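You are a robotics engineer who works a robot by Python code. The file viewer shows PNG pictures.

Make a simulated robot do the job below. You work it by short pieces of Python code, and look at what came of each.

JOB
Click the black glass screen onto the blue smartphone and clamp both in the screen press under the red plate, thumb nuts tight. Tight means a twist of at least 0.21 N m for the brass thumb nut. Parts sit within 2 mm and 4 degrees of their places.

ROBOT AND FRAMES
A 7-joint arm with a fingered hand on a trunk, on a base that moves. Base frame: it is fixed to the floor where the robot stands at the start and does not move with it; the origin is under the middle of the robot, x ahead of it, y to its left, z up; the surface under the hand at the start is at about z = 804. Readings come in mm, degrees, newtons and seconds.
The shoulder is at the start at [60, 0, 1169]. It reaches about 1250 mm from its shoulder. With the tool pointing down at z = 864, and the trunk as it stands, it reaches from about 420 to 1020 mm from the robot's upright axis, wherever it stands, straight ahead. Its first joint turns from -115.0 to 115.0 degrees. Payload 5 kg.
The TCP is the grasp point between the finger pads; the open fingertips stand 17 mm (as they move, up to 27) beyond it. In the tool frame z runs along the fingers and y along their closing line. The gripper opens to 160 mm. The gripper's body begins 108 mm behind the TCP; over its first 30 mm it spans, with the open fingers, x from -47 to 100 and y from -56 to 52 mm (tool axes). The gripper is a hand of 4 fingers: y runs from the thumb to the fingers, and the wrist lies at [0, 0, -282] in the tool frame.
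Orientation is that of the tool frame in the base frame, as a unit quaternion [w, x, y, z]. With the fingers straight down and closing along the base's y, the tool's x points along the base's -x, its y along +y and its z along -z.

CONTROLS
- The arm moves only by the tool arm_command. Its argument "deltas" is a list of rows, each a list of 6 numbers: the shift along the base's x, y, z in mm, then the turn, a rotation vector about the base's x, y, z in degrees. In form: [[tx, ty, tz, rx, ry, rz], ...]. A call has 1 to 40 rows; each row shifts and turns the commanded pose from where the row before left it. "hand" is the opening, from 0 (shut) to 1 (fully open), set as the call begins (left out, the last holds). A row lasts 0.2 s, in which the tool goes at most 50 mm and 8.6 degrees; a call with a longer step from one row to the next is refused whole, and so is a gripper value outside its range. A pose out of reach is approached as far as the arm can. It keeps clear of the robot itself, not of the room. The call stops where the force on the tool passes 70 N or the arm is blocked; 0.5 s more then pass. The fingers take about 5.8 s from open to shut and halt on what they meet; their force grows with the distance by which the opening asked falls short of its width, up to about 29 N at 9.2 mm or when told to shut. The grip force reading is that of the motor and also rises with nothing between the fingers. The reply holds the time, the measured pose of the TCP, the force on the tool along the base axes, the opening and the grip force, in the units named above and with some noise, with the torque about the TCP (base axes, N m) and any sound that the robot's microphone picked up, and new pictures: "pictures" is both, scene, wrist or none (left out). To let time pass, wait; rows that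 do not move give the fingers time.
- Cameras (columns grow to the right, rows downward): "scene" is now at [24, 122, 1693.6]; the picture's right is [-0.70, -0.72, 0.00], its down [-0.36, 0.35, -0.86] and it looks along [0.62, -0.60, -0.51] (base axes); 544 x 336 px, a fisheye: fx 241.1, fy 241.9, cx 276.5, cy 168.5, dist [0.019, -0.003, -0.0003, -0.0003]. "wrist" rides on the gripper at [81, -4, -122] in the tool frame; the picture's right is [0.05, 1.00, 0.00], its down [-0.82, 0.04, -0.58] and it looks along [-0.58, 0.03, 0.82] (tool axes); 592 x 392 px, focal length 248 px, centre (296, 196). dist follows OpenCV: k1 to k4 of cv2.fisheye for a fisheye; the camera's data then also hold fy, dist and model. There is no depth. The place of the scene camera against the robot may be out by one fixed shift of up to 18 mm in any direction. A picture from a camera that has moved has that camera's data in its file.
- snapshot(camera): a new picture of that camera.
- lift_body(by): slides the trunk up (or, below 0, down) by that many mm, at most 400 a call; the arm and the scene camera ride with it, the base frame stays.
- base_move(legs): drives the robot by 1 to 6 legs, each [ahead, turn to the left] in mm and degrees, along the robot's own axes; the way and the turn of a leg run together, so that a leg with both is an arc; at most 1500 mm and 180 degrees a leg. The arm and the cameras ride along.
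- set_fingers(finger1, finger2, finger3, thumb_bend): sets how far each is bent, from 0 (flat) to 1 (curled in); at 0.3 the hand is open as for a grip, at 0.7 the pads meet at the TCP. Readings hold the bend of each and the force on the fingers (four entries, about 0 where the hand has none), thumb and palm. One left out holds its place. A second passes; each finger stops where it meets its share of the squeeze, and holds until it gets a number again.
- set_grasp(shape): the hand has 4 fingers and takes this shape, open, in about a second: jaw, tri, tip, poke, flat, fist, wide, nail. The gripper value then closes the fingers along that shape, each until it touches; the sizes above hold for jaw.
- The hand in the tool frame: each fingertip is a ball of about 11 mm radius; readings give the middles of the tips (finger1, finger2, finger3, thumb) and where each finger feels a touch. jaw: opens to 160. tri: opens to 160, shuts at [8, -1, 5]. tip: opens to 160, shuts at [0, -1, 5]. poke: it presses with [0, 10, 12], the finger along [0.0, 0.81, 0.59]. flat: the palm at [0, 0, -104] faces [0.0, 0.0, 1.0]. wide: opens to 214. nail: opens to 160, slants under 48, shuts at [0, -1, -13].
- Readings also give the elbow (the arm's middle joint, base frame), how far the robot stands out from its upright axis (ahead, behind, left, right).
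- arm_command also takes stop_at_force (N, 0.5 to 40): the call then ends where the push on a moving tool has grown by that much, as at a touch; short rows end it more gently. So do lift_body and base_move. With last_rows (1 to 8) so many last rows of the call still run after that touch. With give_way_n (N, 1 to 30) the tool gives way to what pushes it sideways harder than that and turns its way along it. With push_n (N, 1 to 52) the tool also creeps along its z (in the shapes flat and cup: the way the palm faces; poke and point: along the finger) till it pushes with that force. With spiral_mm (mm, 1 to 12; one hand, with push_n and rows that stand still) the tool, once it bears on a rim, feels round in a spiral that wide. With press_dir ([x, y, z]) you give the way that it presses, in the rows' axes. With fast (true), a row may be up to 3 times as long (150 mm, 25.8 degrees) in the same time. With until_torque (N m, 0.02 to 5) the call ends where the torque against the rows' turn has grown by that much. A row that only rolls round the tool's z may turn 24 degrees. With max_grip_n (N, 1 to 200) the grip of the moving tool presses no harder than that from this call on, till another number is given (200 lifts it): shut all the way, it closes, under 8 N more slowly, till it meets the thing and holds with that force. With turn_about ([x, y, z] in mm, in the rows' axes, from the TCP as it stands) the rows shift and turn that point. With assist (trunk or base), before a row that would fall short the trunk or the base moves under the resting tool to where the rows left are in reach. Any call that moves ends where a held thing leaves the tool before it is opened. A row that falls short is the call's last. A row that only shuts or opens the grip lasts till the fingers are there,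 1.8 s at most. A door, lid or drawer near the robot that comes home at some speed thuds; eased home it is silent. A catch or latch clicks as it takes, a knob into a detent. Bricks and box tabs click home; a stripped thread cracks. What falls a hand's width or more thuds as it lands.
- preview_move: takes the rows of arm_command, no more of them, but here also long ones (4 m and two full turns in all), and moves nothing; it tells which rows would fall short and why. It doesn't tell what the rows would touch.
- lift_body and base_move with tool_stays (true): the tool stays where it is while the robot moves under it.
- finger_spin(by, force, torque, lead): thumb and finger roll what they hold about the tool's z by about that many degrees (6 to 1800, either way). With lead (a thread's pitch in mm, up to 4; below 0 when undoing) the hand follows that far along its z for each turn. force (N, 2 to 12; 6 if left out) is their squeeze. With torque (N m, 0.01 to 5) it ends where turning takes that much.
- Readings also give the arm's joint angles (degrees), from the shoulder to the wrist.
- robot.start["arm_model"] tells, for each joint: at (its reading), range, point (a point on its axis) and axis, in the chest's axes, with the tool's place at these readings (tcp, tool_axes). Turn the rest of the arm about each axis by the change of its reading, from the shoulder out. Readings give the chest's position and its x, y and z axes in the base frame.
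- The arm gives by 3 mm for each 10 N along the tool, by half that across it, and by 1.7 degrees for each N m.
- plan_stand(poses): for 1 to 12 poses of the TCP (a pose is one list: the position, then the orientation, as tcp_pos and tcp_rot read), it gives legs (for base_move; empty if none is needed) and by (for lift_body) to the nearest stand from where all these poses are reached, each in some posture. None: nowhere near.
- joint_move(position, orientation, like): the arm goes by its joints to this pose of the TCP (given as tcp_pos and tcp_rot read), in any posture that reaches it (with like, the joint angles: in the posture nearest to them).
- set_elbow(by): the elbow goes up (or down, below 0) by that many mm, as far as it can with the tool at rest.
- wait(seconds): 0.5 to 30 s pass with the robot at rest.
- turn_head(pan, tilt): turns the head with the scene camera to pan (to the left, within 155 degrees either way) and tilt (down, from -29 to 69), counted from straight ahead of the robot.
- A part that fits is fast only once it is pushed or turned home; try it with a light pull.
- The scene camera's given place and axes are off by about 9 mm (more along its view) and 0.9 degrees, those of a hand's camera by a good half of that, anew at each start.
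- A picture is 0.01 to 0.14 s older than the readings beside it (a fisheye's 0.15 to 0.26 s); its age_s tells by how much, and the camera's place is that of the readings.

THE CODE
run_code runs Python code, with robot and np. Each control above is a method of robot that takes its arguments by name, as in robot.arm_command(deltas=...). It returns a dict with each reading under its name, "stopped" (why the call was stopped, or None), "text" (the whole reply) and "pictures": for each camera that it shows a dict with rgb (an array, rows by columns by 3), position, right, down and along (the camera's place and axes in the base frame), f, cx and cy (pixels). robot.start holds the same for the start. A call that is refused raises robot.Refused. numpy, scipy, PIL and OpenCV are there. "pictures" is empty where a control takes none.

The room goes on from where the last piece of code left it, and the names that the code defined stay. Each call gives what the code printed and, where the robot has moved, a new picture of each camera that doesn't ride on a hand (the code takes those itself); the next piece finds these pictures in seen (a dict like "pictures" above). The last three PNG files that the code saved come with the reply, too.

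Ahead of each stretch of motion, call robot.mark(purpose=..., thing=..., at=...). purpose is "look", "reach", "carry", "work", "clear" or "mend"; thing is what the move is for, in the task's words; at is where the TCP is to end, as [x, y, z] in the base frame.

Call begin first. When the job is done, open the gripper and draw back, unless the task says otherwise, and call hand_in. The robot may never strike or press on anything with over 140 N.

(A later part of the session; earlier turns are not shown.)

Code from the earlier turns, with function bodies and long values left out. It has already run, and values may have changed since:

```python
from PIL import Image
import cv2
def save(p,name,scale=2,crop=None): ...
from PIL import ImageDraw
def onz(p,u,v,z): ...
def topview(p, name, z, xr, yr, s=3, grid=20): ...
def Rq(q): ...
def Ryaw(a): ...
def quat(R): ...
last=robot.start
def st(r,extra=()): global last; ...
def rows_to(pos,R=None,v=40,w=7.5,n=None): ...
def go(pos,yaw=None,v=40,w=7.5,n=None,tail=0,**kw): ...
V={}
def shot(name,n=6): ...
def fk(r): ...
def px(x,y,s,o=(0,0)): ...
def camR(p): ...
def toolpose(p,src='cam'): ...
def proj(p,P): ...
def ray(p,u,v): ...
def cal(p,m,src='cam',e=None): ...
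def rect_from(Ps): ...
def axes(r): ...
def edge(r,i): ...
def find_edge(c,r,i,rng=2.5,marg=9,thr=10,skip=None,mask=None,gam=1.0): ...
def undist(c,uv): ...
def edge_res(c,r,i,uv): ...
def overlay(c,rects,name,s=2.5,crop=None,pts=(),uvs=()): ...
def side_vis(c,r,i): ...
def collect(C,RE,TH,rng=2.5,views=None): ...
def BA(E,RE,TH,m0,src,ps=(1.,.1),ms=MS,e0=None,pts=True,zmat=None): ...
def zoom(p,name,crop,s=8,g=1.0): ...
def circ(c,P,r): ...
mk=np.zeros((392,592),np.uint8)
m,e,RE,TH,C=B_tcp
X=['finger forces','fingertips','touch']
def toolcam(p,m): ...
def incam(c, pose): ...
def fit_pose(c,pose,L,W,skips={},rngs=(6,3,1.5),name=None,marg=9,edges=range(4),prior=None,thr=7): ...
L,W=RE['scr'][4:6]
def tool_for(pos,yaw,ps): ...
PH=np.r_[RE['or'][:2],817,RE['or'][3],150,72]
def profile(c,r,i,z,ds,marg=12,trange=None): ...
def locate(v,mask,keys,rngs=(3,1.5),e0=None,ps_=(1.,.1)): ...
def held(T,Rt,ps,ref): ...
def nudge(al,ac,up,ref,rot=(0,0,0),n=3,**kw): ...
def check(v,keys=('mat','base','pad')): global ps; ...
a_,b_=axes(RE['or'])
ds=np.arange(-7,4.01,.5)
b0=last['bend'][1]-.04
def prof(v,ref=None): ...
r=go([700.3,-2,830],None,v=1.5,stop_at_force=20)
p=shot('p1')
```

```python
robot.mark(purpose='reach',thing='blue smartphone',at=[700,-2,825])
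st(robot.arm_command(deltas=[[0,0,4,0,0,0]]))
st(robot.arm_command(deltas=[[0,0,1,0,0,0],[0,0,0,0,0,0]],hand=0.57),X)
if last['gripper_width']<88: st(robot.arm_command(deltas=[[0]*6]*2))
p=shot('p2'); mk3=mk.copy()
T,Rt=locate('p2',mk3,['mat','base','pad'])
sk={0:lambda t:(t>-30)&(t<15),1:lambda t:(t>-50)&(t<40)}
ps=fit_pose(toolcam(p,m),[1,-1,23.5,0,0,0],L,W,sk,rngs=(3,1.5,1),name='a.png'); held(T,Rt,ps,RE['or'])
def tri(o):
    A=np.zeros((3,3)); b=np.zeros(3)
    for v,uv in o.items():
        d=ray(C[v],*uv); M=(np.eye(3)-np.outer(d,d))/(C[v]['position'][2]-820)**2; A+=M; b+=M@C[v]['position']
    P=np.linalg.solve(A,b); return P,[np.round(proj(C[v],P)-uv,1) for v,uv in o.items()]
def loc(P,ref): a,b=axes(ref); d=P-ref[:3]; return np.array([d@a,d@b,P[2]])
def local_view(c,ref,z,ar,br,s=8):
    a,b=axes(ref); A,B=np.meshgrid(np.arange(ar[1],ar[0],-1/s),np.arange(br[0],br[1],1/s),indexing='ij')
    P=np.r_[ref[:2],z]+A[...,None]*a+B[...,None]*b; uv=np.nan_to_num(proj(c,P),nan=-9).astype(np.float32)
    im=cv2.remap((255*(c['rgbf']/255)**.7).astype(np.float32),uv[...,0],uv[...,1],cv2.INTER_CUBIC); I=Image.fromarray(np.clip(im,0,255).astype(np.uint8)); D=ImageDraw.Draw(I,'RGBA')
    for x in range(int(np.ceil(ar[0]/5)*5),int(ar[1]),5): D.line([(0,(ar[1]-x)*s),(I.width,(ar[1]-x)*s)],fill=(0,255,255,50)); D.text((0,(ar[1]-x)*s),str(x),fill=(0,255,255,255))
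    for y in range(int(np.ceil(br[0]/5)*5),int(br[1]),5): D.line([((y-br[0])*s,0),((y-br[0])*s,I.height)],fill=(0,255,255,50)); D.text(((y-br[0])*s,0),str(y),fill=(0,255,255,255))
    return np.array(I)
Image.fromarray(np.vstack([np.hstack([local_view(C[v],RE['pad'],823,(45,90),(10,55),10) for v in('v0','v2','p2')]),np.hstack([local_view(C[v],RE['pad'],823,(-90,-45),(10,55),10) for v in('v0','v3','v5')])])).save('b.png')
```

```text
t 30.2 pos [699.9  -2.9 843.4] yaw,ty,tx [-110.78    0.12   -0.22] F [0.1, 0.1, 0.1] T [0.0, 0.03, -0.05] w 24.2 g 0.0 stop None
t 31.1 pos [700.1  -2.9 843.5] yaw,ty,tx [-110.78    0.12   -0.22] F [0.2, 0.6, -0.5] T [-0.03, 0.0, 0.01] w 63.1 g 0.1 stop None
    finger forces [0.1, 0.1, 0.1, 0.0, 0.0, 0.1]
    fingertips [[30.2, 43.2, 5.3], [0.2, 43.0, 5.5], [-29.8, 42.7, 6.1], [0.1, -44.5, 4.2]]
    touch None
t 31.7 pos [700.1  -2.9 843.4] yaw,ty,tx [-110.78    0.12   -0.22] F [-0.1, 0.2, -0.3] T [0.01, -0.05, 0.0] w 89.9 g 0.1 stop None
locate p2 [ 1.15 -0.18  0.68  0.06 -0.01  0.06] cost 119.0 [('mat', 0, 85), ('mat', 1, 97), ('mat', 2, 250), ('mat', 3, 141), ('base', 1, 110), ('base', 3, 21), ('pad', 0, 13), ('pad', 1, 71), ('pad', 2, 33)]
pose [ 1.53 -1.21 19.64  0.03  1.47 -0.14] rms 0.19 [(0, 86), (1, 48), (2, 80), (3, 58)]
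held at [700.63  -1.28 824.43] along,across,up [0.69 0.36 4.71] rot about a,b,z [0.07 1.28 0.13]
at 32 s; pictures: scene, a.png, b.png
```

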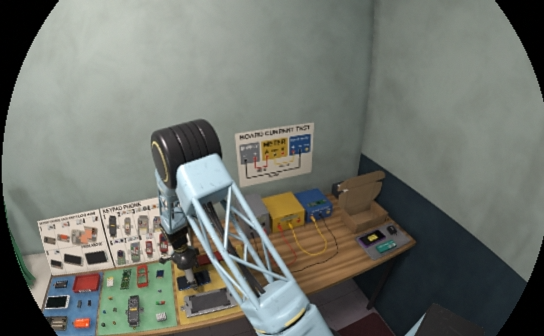

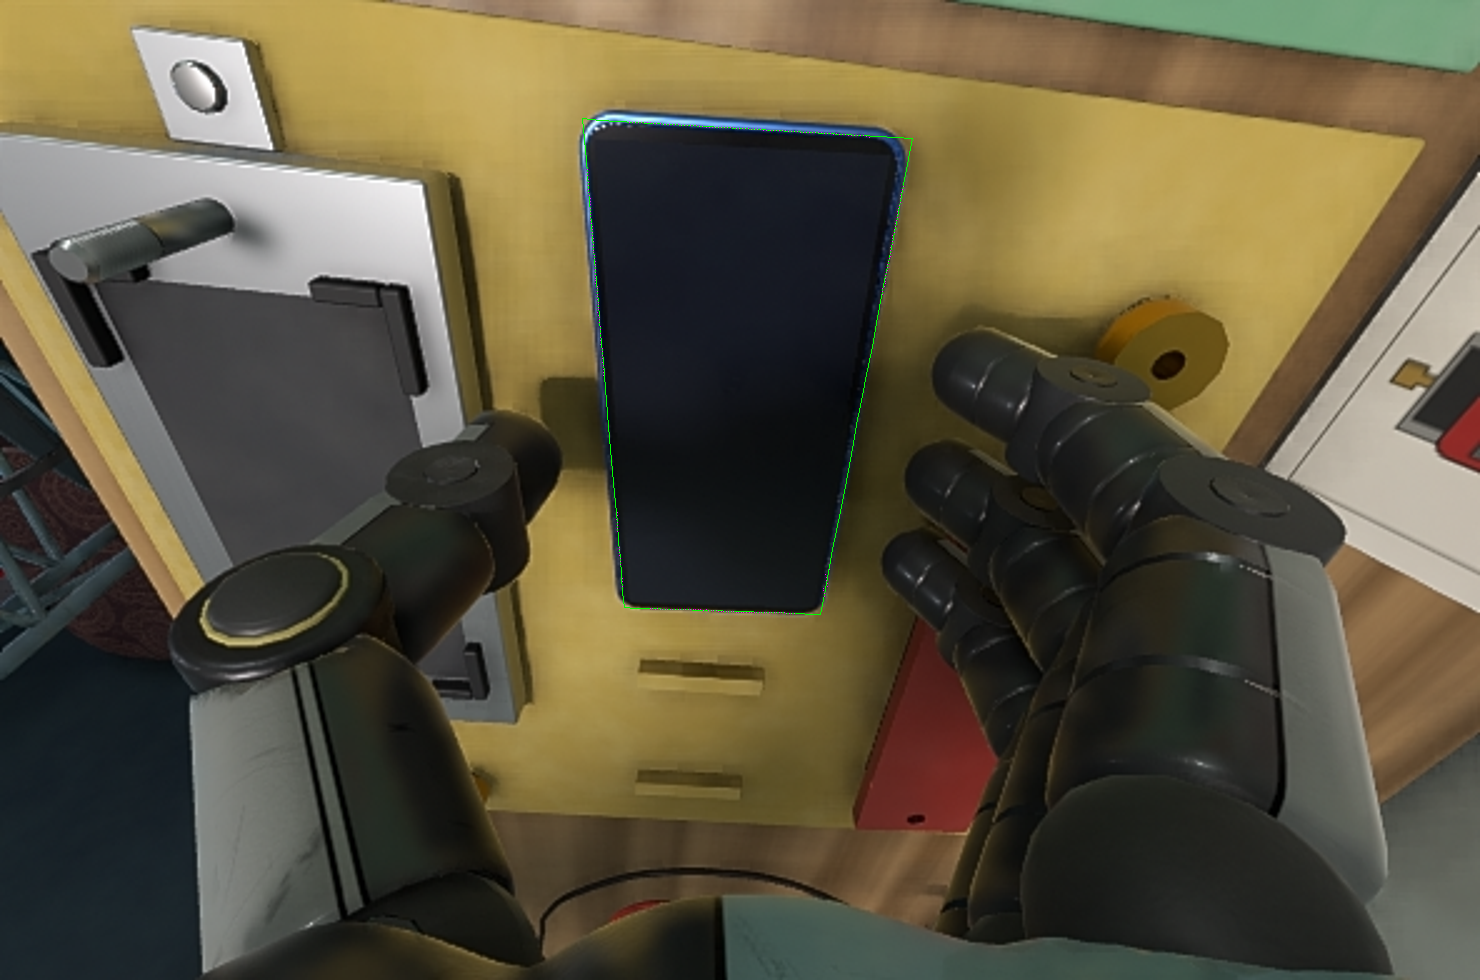

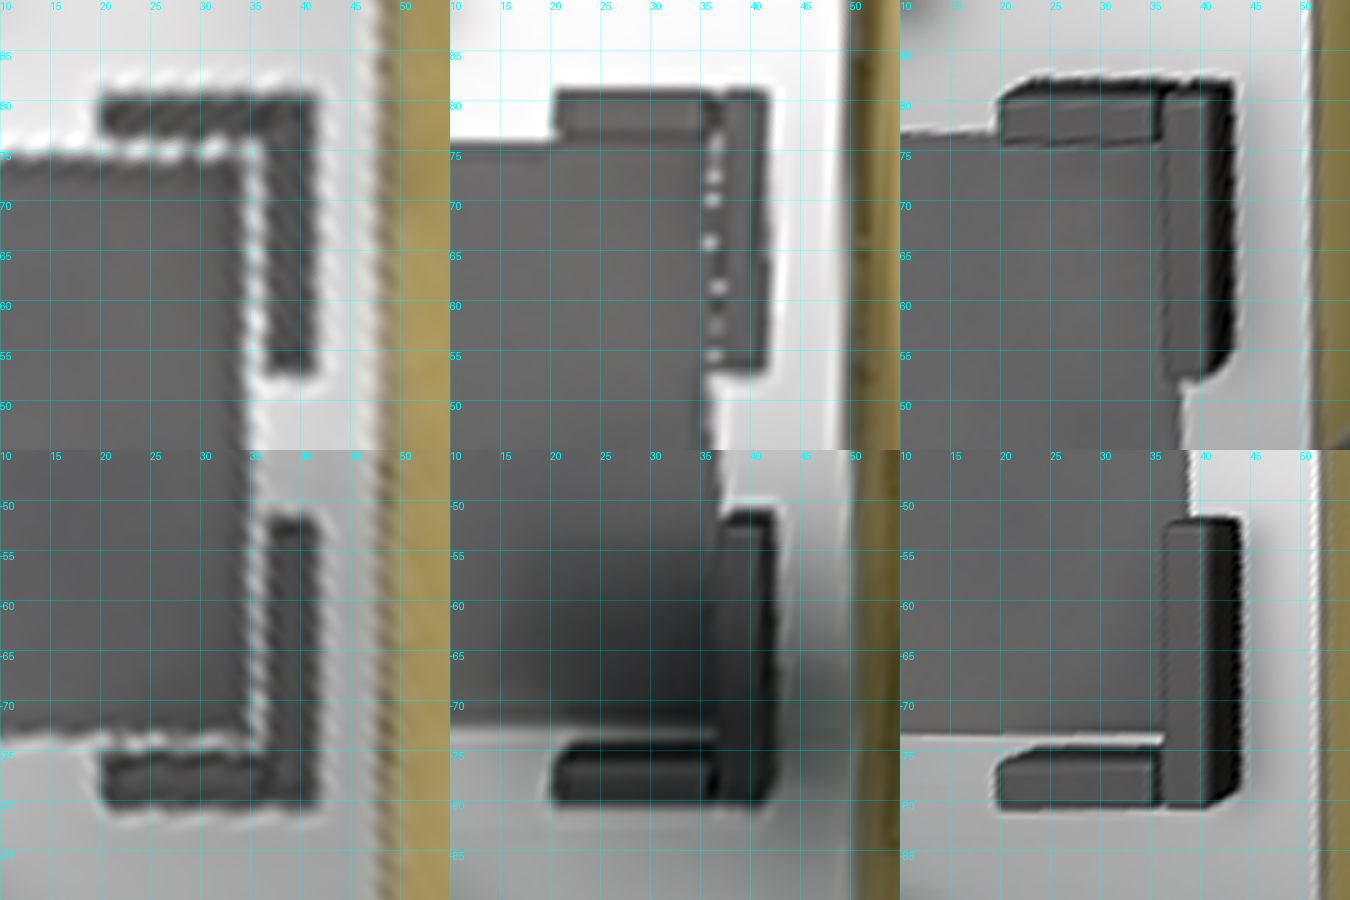

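```python
ds=np.arange(-7,6.01,.5); print(ds)
for v in ('g8','p1','p2'):
    if v=='p1':
        mm_=mk.copy(); mm_[120:,195:420]=1; locate('p1',mm_,['mat','base','pad'])
    print(v,loc(C[v]['position'],PH))
    for i,tr in ((0,(45,66)),(0,(-66,-55)),(1,(40,66)),(1,(-66,-50)),(2,(-25,25)),(3,(-25,25))):
        pr=profile(C[v],PH,i,818,ds,trange=tr); print(i,tr,'R',pr[:,0].astype(int),'\n           B',pr[:,2].astype(int))
Image.fromarray(np.hstack([local_view(C[v],PH,820,(-85,85),(-45,45),6) for v in('g8','p2')])).save('a.png')
```

```text
[-7.  -6.5 -6.  -5.5 -5.  -4.5 -4.  -3.5 -3.  -2.5 -2.  -1.5 -1.  -0.5  0.   0.5  1.   1.5  2.   2.5  3.   3.5  4.   4.5  5.   5.5  6. ]
g8 [ 85.99  13.98 964.69]
0 (45, 66) R [ 21  21  21  21  21  21  22  20  14  13  11  15  41  35  44  63  70  73  80 105 130 141 146 149 150 151 153] 
           B [34 34 34 33 33 33 33 28 19 17 20 35 74 66 55 47 35 29 29 45 61 65 66 67 67 68 69]
0 (-66, -55) R [ 21  21  21  21  21  21  21  20  20  19  18  17  20  35  65  90  97 100 102 104 106 107 108 109 109 110 110] 
           B [26 25 25 25 25 25 25 24 23 22 19 14 11 18 37 50 48 45 43 43 44 44 44 45 45 46 46]
1 (40, 66) R [ 25  25  24  24  24  24  24  25  25  25  22  20  15  18  63  72  80 146 160 160 160 160 161 162 164 166 167] 
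           B [ 36  36  36  36  36  36  36  35  35  32  27  28  35  63 128 129  93 107  87  74  72  72  73  74  75  76  77]
1 (-66, -50) R [30 30 30 29 30 30 30 28 24 21 21 27 33 28 30 45 74 98 96 89 82 74 66 60 54 49 44] 
           B [39 39 39 39 39 38 38 35 31 29 33 44 56 51 47 48 60 69 57 46 40 35 32 30 28 26 24]
2 (-25, 25) R [ 28  29  30  34  34  35  37  38  45  35  86 143 111  42  92 134 139 141 144 148 152 155 158 161 163 165 167] 
           B [ 39  39  39  39  36  37  38  41  56  73 164 238 206 105  92  83  69  66  67  69  70  71  73  74  75  76  76]
3 (-25, 25) R [ 28  28  28  28  28  29  29  29  29  29  29  29  30  30  30  28  25  24  27  39  63  98 137 162 170 168 166] 
           B [36 36 37 37 37 37 37 37 37 37 37 37 37 37 35 31 24 16 12 13 25 49 75 91 90 83 77]
locate p1 [ 0.07 -0.35 -0.14  0.1  -0.    0.05] cost 72.6 [('mat', 0, 85), ('mat', 1, 92), ('mat', 2, 247), ('base', 1, 92), ('pad', 0, 13), ('pad', 1, 71), ('pad', 2, 34)]
p1 [ 86.66  -2.5  970.21]
0 (45, 66) R [ 17  17  18  18  18  18  19  15  13  12  12  20  21  26  34  67  92  96  99 101 105 107 110 113 114 116 118] 
           B [28 28 28 28 28 28 27 20 15 16 22 42 56 64 57 61 58 46 42 43 45 47 48 50 51 51 52]
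0 (-66, -55) R [27 31 36 37 32 28 28 28 28 28 28 28 28 28 28 28 28 28 28 28 28 29 29 30 32 37 46] 
           B [26 29 34 36 31 28 28 29 29 29 29 29 29 29 29 29 29 29 29 29 29 30 30 30 32 37 45]
1 (40, 66) R [ 23  23  23  23  23  24  24  24  25  22  20  15  14  53  87  65 117 148 150 151 151 152 154 156 157 158 159] 
           B [ 34  35  35  35  35  35  35  35  33  29  27  32  55 120 159 102 100  89  72  68  68  68  69  70  71  72  72]
1 (-66, -50) R [28 28 27 26 26 25 25 23 21 20 20 22 23 23 25 29 31 32 29 26 25 23 21 18 16 16 19] 
           B [32 31 29 27 26 25 23 22 19 19 19 23 25 25 25 25 25 24 20 18 17 16 15 13 12 11 12]
2 (-25, 25) R [ 23  23  24  23  22  23  23  23  18  14  64 108  69  38  97 129 133 135 139 144 147 150 152 155 157 158 160] 
           B [ 34  34  33  29  25  24  25  26  31  56 147 212 163  85  83  74  63  62  63  66  67  68  69  70  71  71  72]
3 (-25, 25) R [ 23  23  24  24  24  24  24  24  24  25  25  25  23  21  19  20  26  41  67 101 131 146 148 146 145 144 144] 
           B [30 30 30 30 30 31 31 31 31 31 31 30 27 22 17 14 13 20 36 59 79 85 79 72 67 64 63]
p2 [ 87.24  -3.03 973.33]
0 (45, 66) R [ 21  21  21  21  21  22  21  15  13  12  14  27  25  28  43  85 104 107 110 114 117 120 123 126 128 130 131] 
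           B [32 32 32 32 32 32 29 21 17 20 32 59 65 63 55 65 59 49 47 49 51 52 54 56 57 58 59]
0 (-66, -55) R [19 19 19 19 19 19 19 19 17 15 13 15 26 36 48 64 73 75 76 77 78 78 79 79 78 77 78] 
           B [23 23 23 23 23 23 22 22 21 20 22 28 41 48 51 54 49 40 34 31 31 31 31 31 31 30 31]
1 (40, 66) R [ 25  25  25  25  26  26  26  26  27  25  22  17  15  50  96  70 118 158 160 161 162 161 162 163 165 166 167] 
           B [ 37  37  37  37  38  38  38  38  36  32  30  34  55 118 171 114 106  99  79  73  73  73  73  74  75  76  77]
1 (-66, -50) R [ 29  29  30  30  30  30  31  29  24  21  19  25  36  40  50  79 130 165 168 168 169 170 170 169 169 170 170] 
           B [ 39  39  39  39  39  39  39  36  31  28  31  43  59  63  62  70  93 103  88  78  76  75  75  75  74  75  75]
2 (-25, 25) R [ 25  26  27  25  24  25  25  25  21  16  65 114  76  41 100 137 142 144 148 153 156 159 162 164 166 168 170] 
           B [ 37  37  36  32  27  26  27  28  34  57 148 218 174  92  88  80  68  66  68  70  71  73  74  75  76  76  77]
3 (-25, 25) R [ 26  26  26  26  26  26  26  27  27  27  28  27  26  23  21  21  26  39  62  96 129 149 154 153 152 152 152] 
           B [33 33 34 34 34 34 34 34 34 34 34 33 30 26 21 16 15 20 34 57 78 88 85 77 71 68 67]
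at 32 s; pictures: a.png
```

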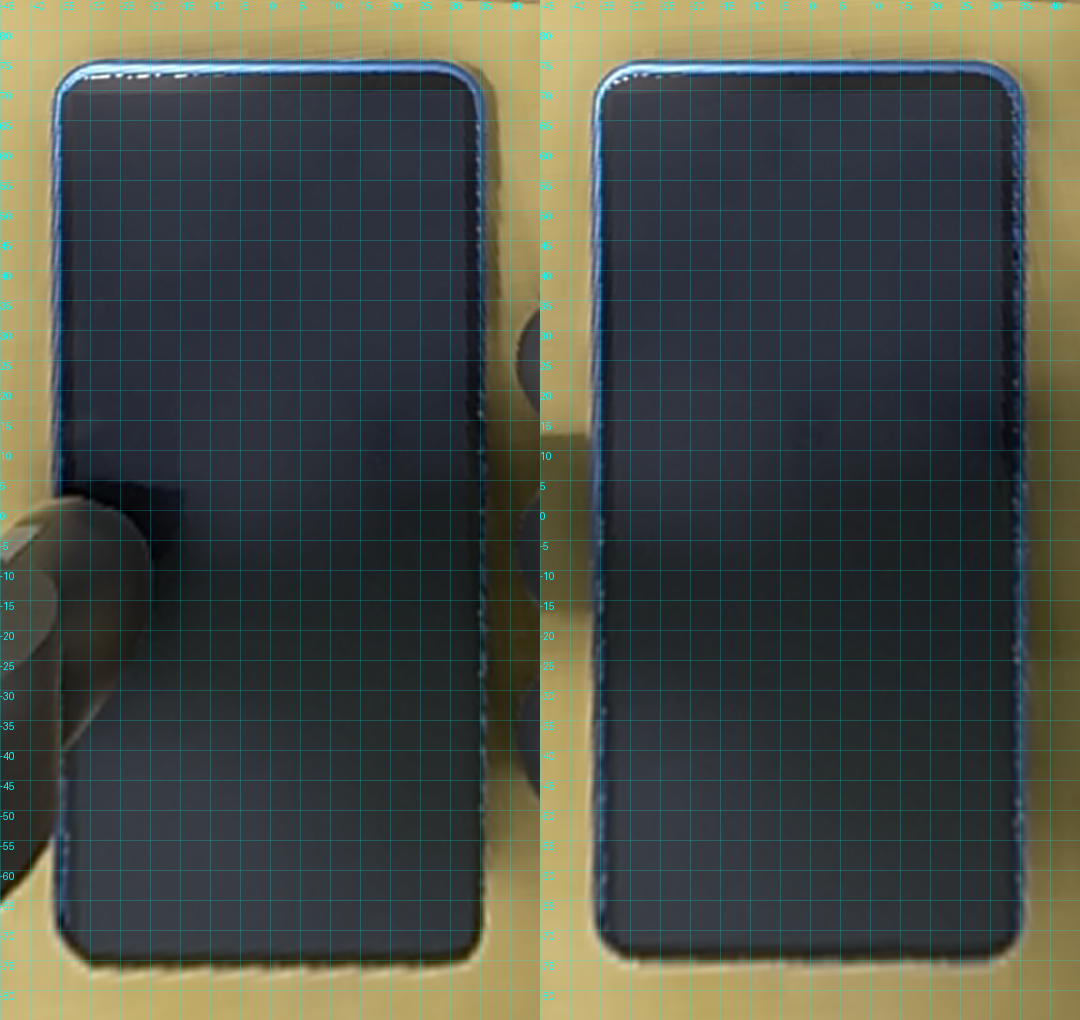

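```python
r=go([699.8,-1.6,826],-110.7,v=4,hand=0.53,stop_at_force=4)
r=st(robot.arm_command(deltas=[[0,0,float(np.clip(825.8-last['tcp_pos'][2],-1.5,1.5)),0,0,0],[0]*6],hand=0,max_grip_n=13),X)
if r['grip_force']<11: r=st(robot.arm_command(deltas=[[0]*6]*3),X)
p=shot('h1'); save(p,'a.png',2)
```

```text
t 33.2 pos [699.6  -1.6 827.2] yaw,ty,tx [-110.62   -0.12    0.22] F [-0.4, -0.1, -0.1] T [0.02, -0.01, -0.04] w 84.3 g 0.1 stop None
t 34.0 pos [700.1  -2.8 825.3] yaw,ty,tx [-110.62   -0.12    0.22] F [-0.1, 0.1, -0.7] T [0.02, 0.01, -0.01] w 69.8 g 0.0 stop None
    finger forces [0.4, 0.4, 0.8, 0.0, 1.5, 0.0]
    fingertips [[30.3, 44.8, 7.1], [0.0, 45.0, 6.0], [-30.2, 44.5, 5.4], [-0.6, -48.4, 3.4]]
    touch [[31.2, 35.2, 5.9], [-0.5, 35.6, 6.3], [-30.5, 35.3, 6.5], [0.0, -36.4, 5.3]]
t 34.7 pos [699.8  -2.7 825.3] yaw,ty,tx [-110.62    0.04    0.25] F [-0.3, -0.4, 0.0] T [-0.02, 0.06, 0.0] w 67.2 g 13.2 stop None
    finger forces [3.7, 3.8, 3.8, 0.0, 12.2, 0.0]
    fingertips [[30.3, 43.2, 6.0], [-0.1, 44.6, 6.4], [-29.6, 43.6, 5.8], [-0.4, -45.3, 4.0]]
    touch [[29.5, 35.1, 5.6], [0.2, 35.0, 6.6], [-30.5, 35.0, 6.0], [0.4, -37.6, 6.6]]
at 35 s; pictures: scene, a.png
```

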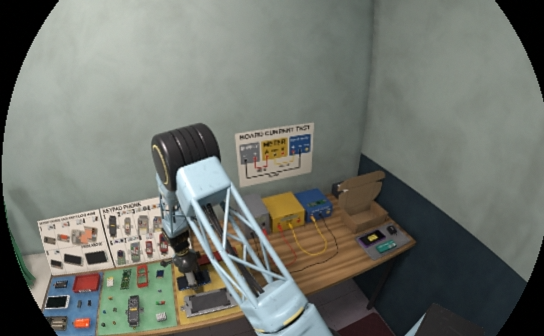

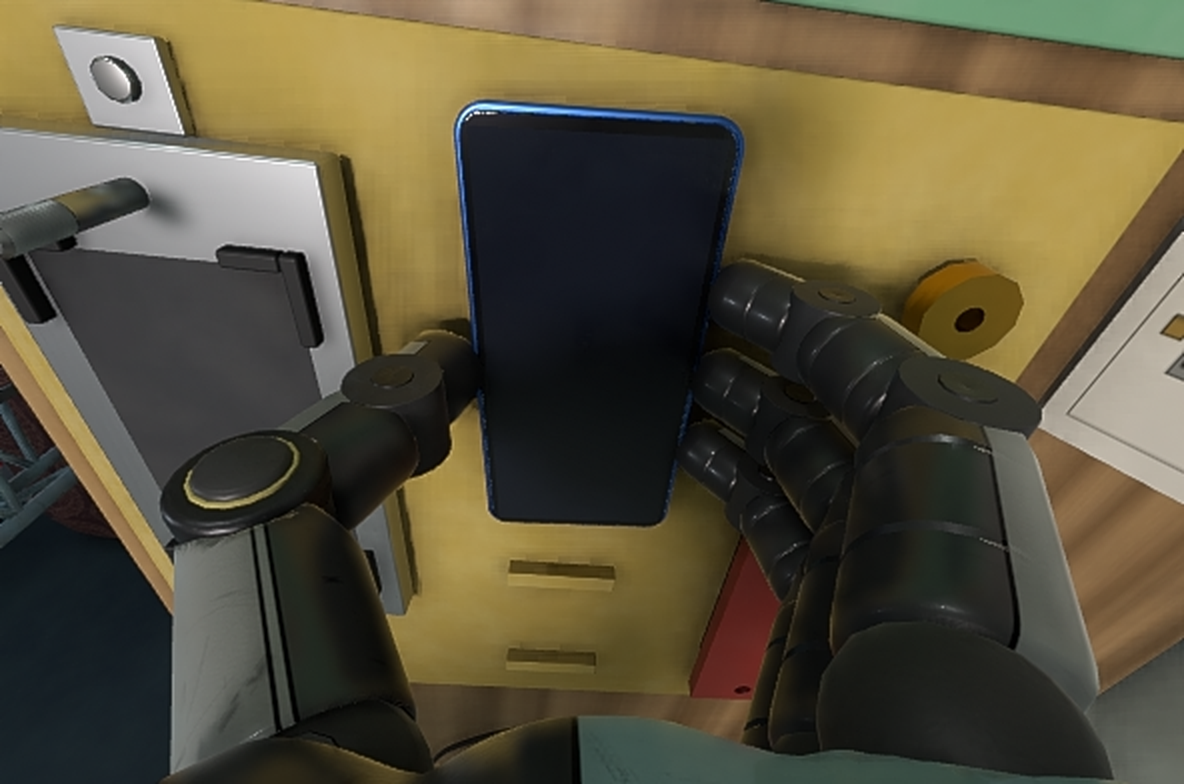

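```python
robot.mark(purpose='carry',thing='blue smartphone',at=[565,3,835])
r=st(robot.arm_command(deltas=[[0,0,3,0,0,0],[0,0,6,0,0,0],[-1,-1,8,0,0,0],[-5,-4,8,0,0,-.3]]),X)
p=shot('h2')
def yel(p):
    q=dict(p); f=p['rgbf']; y=((f[...,0]+f[...,1])/2-f[...,2])/(f.sum(-1)+30)*500; y=np.clip(y,0,None); q['rgbf']=np.stack([y,y*0,y*0],-1); return q
sk={0:lambda t:(t>-35)&(t<22),1:lambda t:(t>-50)&(t<45)}
q1=fit_pose(toolcam(yel(V['h1']),m),[1,-1,6,0,0,0],150,72.6,sk,rngs=(4,2,1.5))
q2=fit_pose(toolcam(yel(V['h2']),m),q1,150,72.6,sk,rngs=(4,2,1.5),name='a.png')
```

```text
t 36.0 pos [694.   -6.5 850.3] yaw,ty,tx [-110.62   -0.12    0.22] F [-0.8, 0.0, -0.2] T [-0.03, -0.01, 0.01] w 38.4 g 0.1 stop stopped in row 4: the held thing left the tool; the commanded pose is now the measured one
    finger forces [0.0, 0.0, 0.0, 0.1, 0.1, 0.1]
    fingertips [[29.7, 27.9, 4.7], [-0.1, 29.2, 5.6], [-30.1, 28.3, 5.2], [-0.3, -27.0, 2.0]]
    touch None
    heard pop
pose [ 0.11 -0.92  5.68 -0.16  0.44  0.11] rms 0.21 [(0, 92), (1, 45), (2, 100), (3, 59)]
pose [108.82 -22.01 -49.48 -73.41 -34.45 -39.32] rms 0.4 [(0, 34)]
at 36 s; pictures: scene, a.png
```

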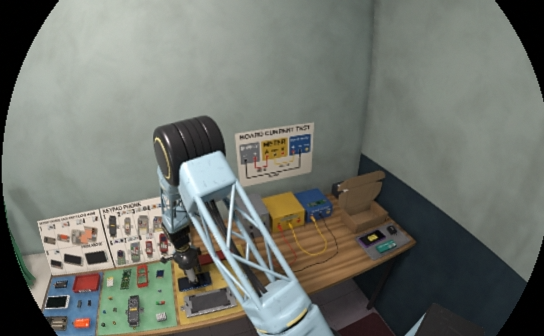

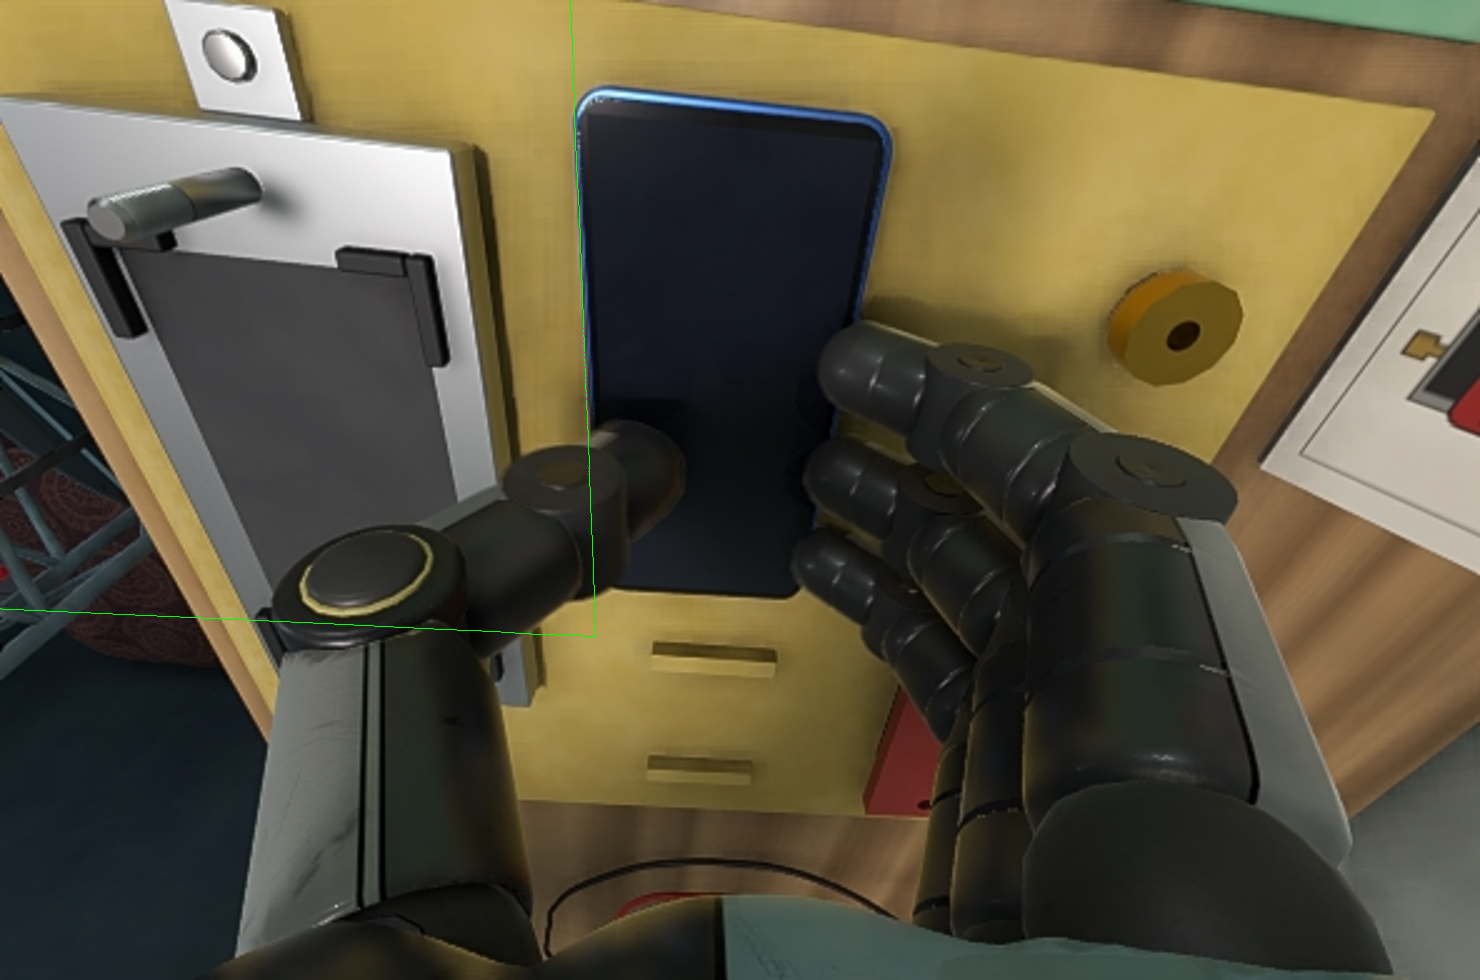

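```python
mm_=mk.copy(); mm_[120:,195:420]=1; locate('h2',mm_,['mat','base','pad'])
Image.fromarray(np.hstack([local_view(C[v],PH,820,(-85,85),(-50,45),7) for v in('p2','h2')])).save('a.png')
zoom(V['h2'],'b.png',(200,20,400,150),7,.8)
```

```text
locate h2 [ 0.38 -0.55 -0.52 -0.01 -0.08 -0.08] cost 64.6 [('mat', 0, 94), ('mat', 1, 113), ('mat', 2, 202), ('base', 1, 106), ('pad', 0, 17), ('pad', 1, 76), ('pad', 2, 31)]
at 36 s; pictures: a.png, b.png
```

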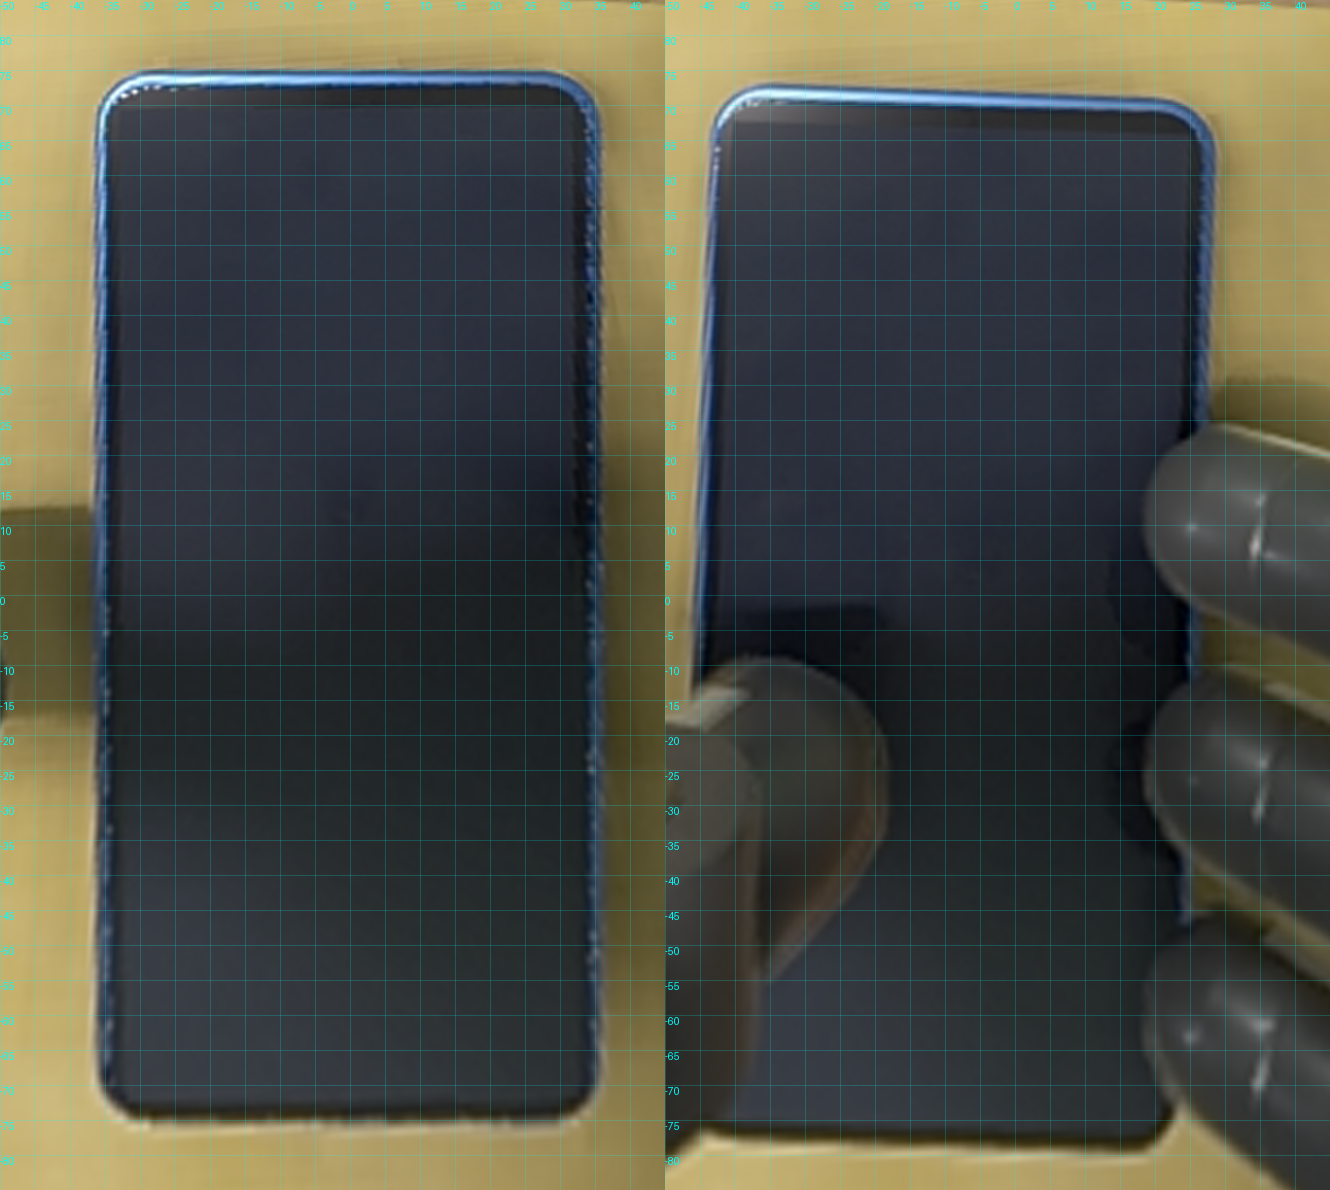

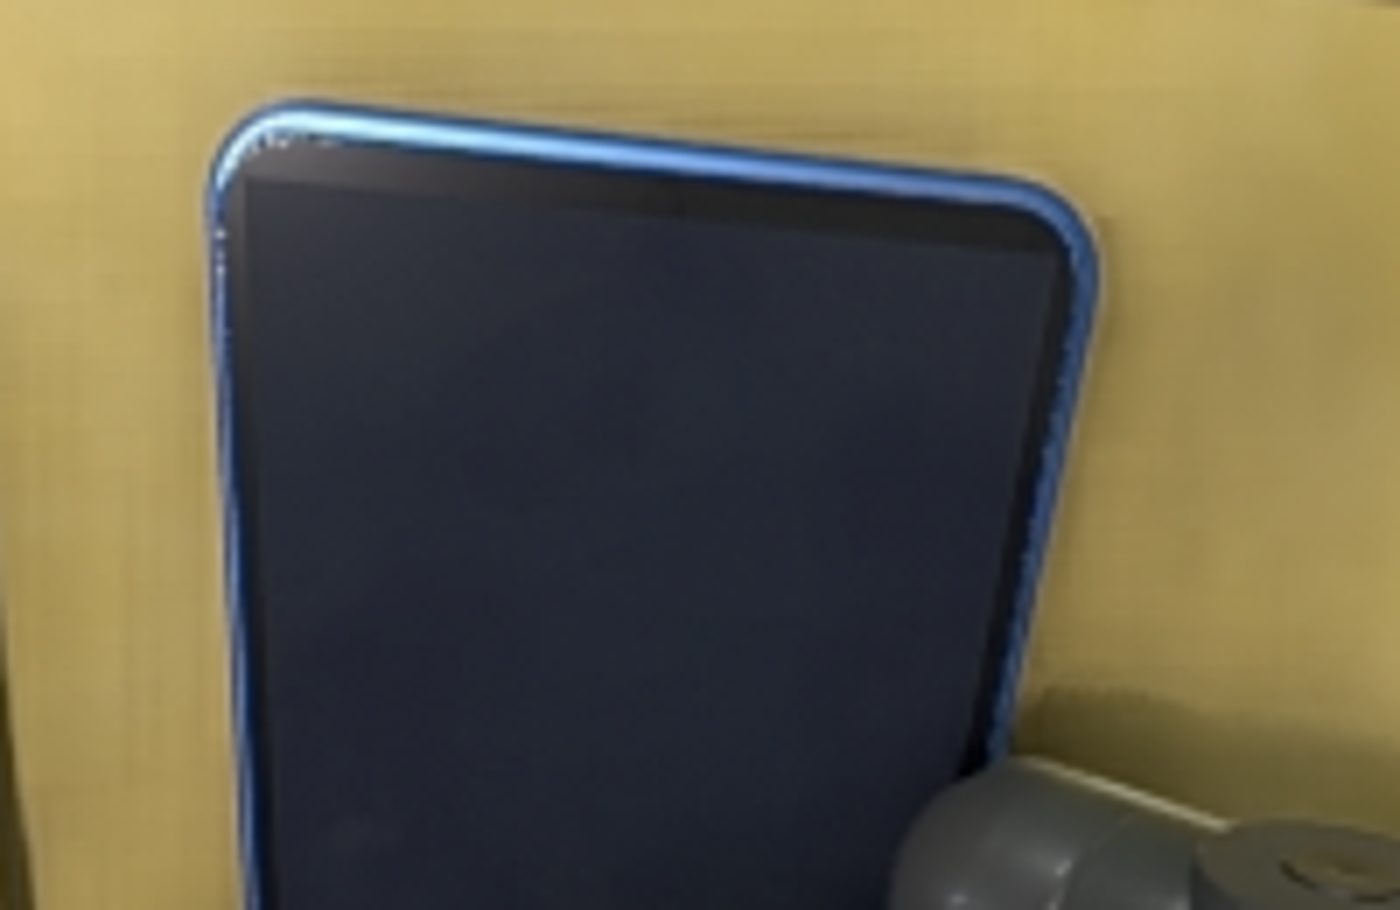

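```python
a_,b_=axes(PH); PH2=PH.copy(); PH2[:3]+=-3*a_-9.7*b_; PH2[3]-=2.0; print(PH2)
tg=PH2[:3]+3*b_
robot.mark(purpose='mend',thing='black glass screen',at=[float(tg[0]),float(tg[1]),840])
go([tg[0],tg[1],847],PH2[3]-180,n=3,hand=0.1)
r=st(robot.arm_command(deltas=[[0,0,-1.5,0,0,0]]*13,stop_at_force=20),X)
p=shot('p3'); save(p,'a.png',2)
```

```text
[689.91  -1.17 817.    67.29 150.    72.  ]
t 37.3 pos [692.   -3.9 847.5] yaw,ty,tx [-112.84   -0.1     0.06] F [-0.1, 0.3, 0.2] T [0.0, -0.01, 0.0] w 17.0 g 0.1 stop None
t 40.2 pos [691.8  -2.8 840.8] yaw,ty,tx [-112.75    0.03    0.25] F [-0.2, -0.6, 3.4] T [0.0, 0.11, 0.0] w 13.8 g 0.0 stop stopped in row 12: the force on the tool changed by as much as was asked; the commanded pose now lies on the row's line, as far along as the tool got
    finger forces [0.0, 0.0, 0.0, 0.0, 3.9, 0.0]
    fingertips [[30.5, 19.4, 5.7], [-0.2, 19.4, 6.1], [-30.7, 17.9, 6.5], [0.0, -21.1, 5.2]]
    touch [None, None, None, [-1.7, -24.0, 18.7]]
    heard snap
at 40 s; pictures: scene, a.png
```

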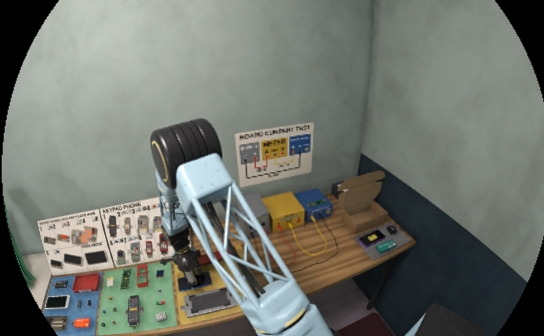

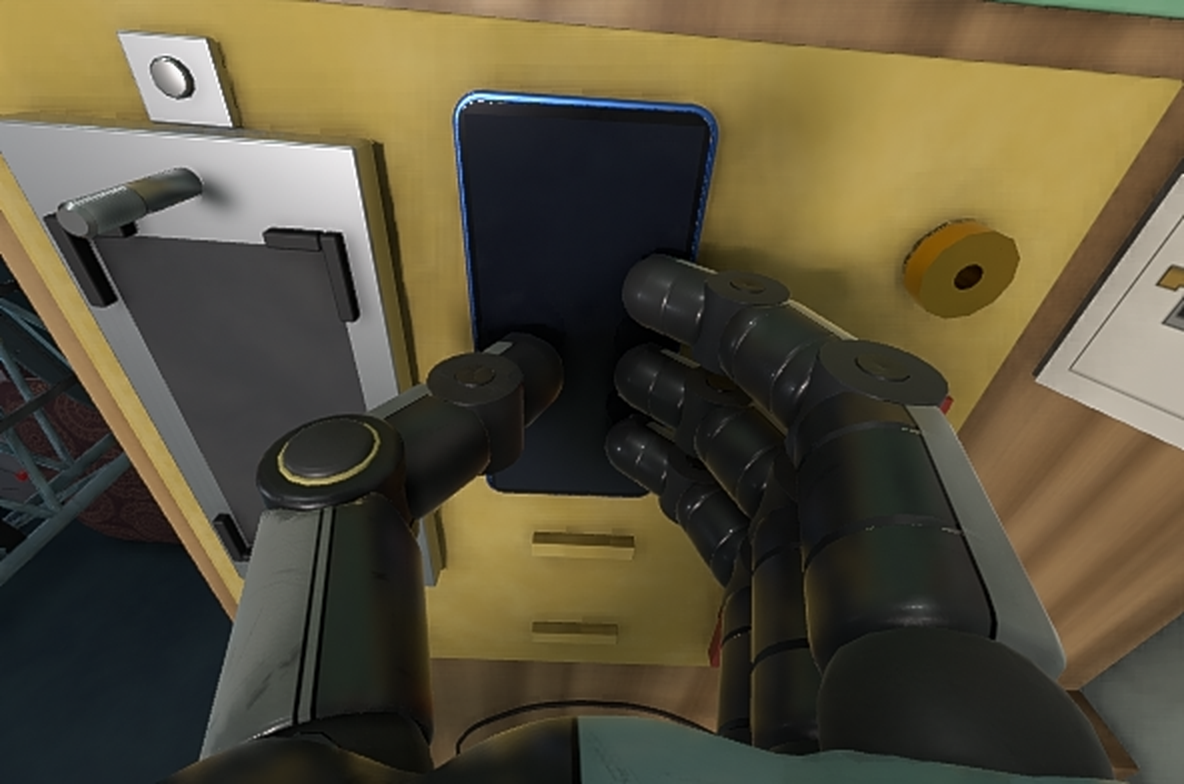

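```python
robot.mark(purpose='mend',thing='blue smartphone',at=[float(PH2[0]),float(PH2[1]),822.5])
st(robot.arm_command(deltas=[[0,0,4,0,0,0]]))
go([PH2[0]+.5,PH2[1],843.5],None,n=5,hand=0.495)
p=shot('p4'); T,Rt=locate('p4',mm_,['mat','base','pad'])
q=fit_pose(toolcam(yel(p),m),[0,-.5,24,0,0,0],150,72.6,sk,rngs=(5,2,1.5),name='a.png',prior=[0,0,0,3,3,0]); P,R=held(T,Rt,q,PH2); print(last['fingertips'])
```

```text
t 40.8 pos [692.8  -4.2 844.6] yaw,ty,tx [-112.75   -0.03    0.16] F [0.6, -0.3, -1.0] T [0.05, 0.05, 0.03] w 17.1 g 0.0 stop None
t 43.2 pos [690.   -0.9 841.4] yaw,ty,tx [-112.75   -0.03    0.16] F [0.3, 0.8, 0.7] T [-0.02, -0.01, -0.01] w 78.5 g 0.2 stop None
locate p4 [ 1.48  0.06  0.71  0.05 -0.    0.01] cost 69.3 [('mat', 0, 98), ('mat', 1, 108), ('mat', 2, 270), ('base', 1, 107), ('pad', 1, 57), ('pad', 2, 31)]
pose [-0.44 -1.18 21.8  -0.24  0.57  0.07] rms 0.23 [(0, 88), (1, 45), (2, 100), (3, 58)]
held at [690.24  -0.7  820.3 ] along,across,up [0.56 0.12 3.3 ] rot about a,b,z [-0.19  0.77 -0.09]
[[30.5, 49.7, 5.7], [0.0, 50.0, 6.1], [-29.8, 50.4, 5.8], [-0.4, -52.3, 4.1]]
at 43 s; pictures: scene, a.png
```

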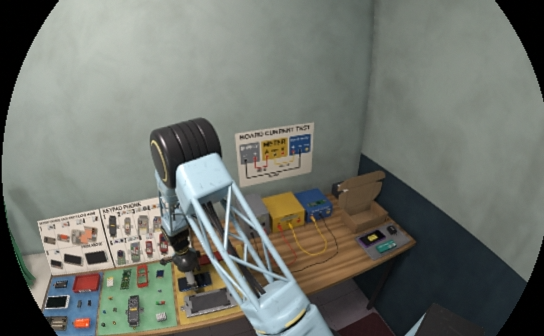

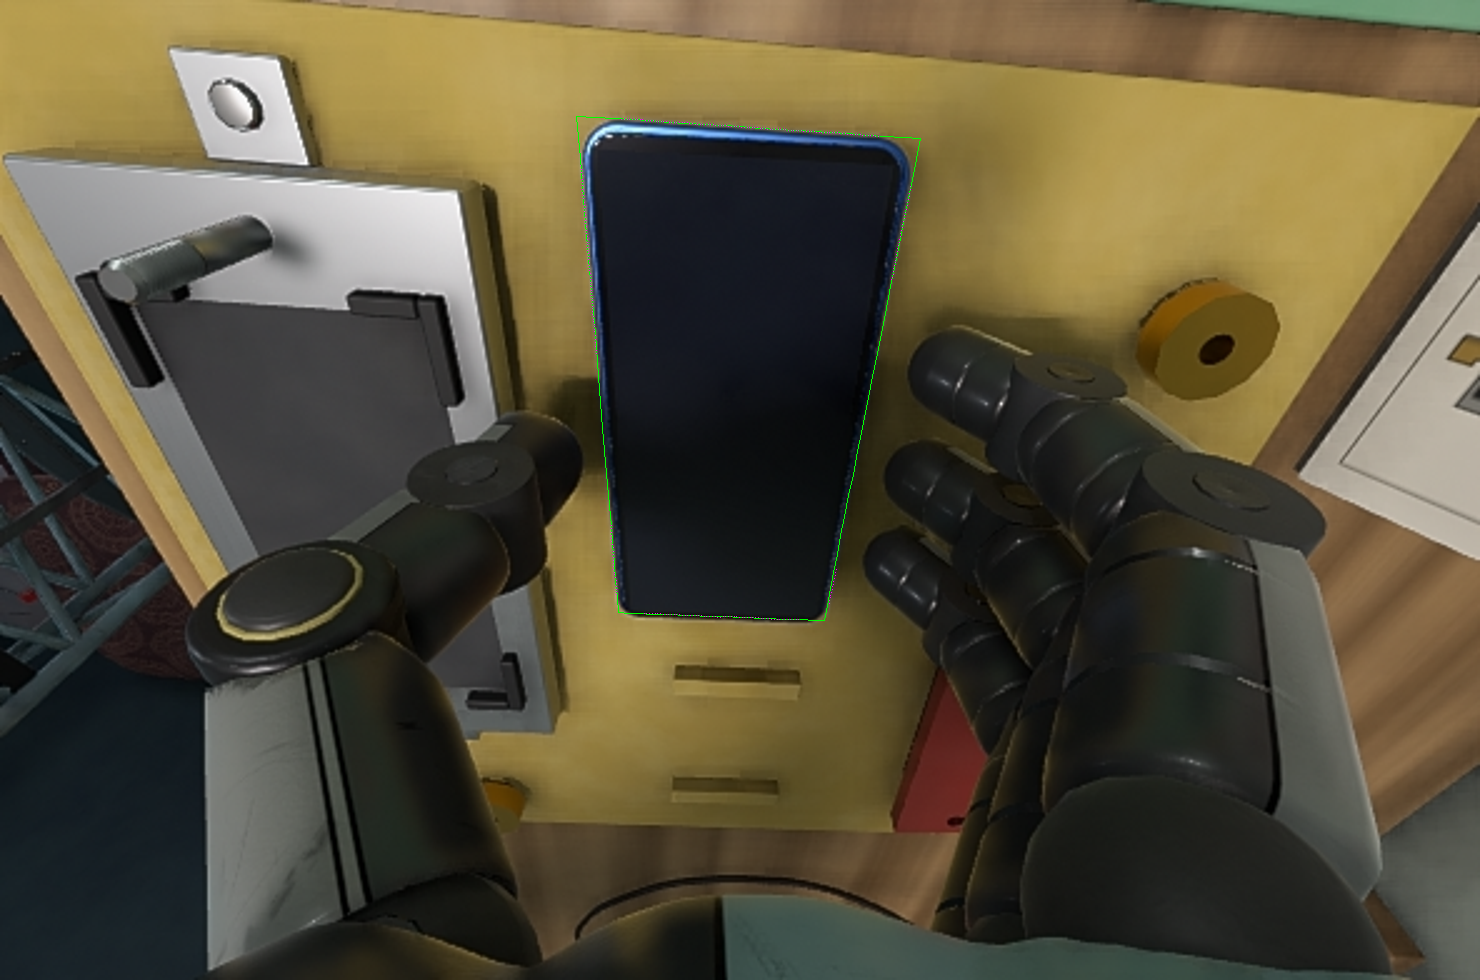

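```python
r=st(robot.arm_command(deltas=[[0,0,-3,0,0,0]]*5+[[0,0,-1.5,0,0,0]]*7,stop_at_force=3),X)
if last['tcp_pos'][2]<824:
    r=st(robot.arm_command(deltas=[[0]*6]*2,hand=0,max_grip_n=13),X)
p=shot('h3'); q1=fit_pose(toolcam(yel(p),m),[0,-1,3,0,0,0],150,72.6,sk,rngs=(4,2,1.5),name='a.png')
```

```text
t 45.6 pos [690.1   0.2 823.3] yaw,ty,tx [-112.75   -0.1     0.06] F [0.4, 0.2, 1.2] T [-0.03, -0.01, -0.05] w 78.8 g 0.1 stop stopped in row 10: the force on the tool changed by as much as was asked; the commanded pose now lies on the row's line, as far along as the tool got
    finger forces [0.2, 0.0, 0.6, 0.0, 0.1, 0.0]
    fingertips [[30.5, 49.7, 5.7], [0.0, 50.0, 6.1], [-29.8, 50.4, 5.8], [-0.4, -52.3, 4.1]]
    touch [None, None, [-32.7, 51.0, 18.1], None]
t 47.0 pos [690.8   0.9 823. ] yaw,ty,tx [-112.75   -0.16   -0.03] F [0.9, -1.2, -0.5] T [-0.04, -0.07, 0.0] w 67.5 g 12.6 stop None
    finger forces [3.8, 4.6, 3.4, 0.1, 11.0, 0.0]
    fingertips [[30.4, 44.7, 6.0], [-0.5, 45.0, 6.5], [-30.1, 45.0, 6.0], [-0.7, -46.0, 5.0]]
    touch [[29.8, 36.2, 6.2], [-1.3, 38.0, 8.7], [-29.1, 36.3, 6.1], [0.2, -36.0, 3.4]]
pose [-0.95 -0.26  2.22  0.16  0.39  0.04] rms 0.22 [(0, 92), (1, 45), (2, 100), (3, 64)]
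at 47 s; pictures: scene, a.png
```

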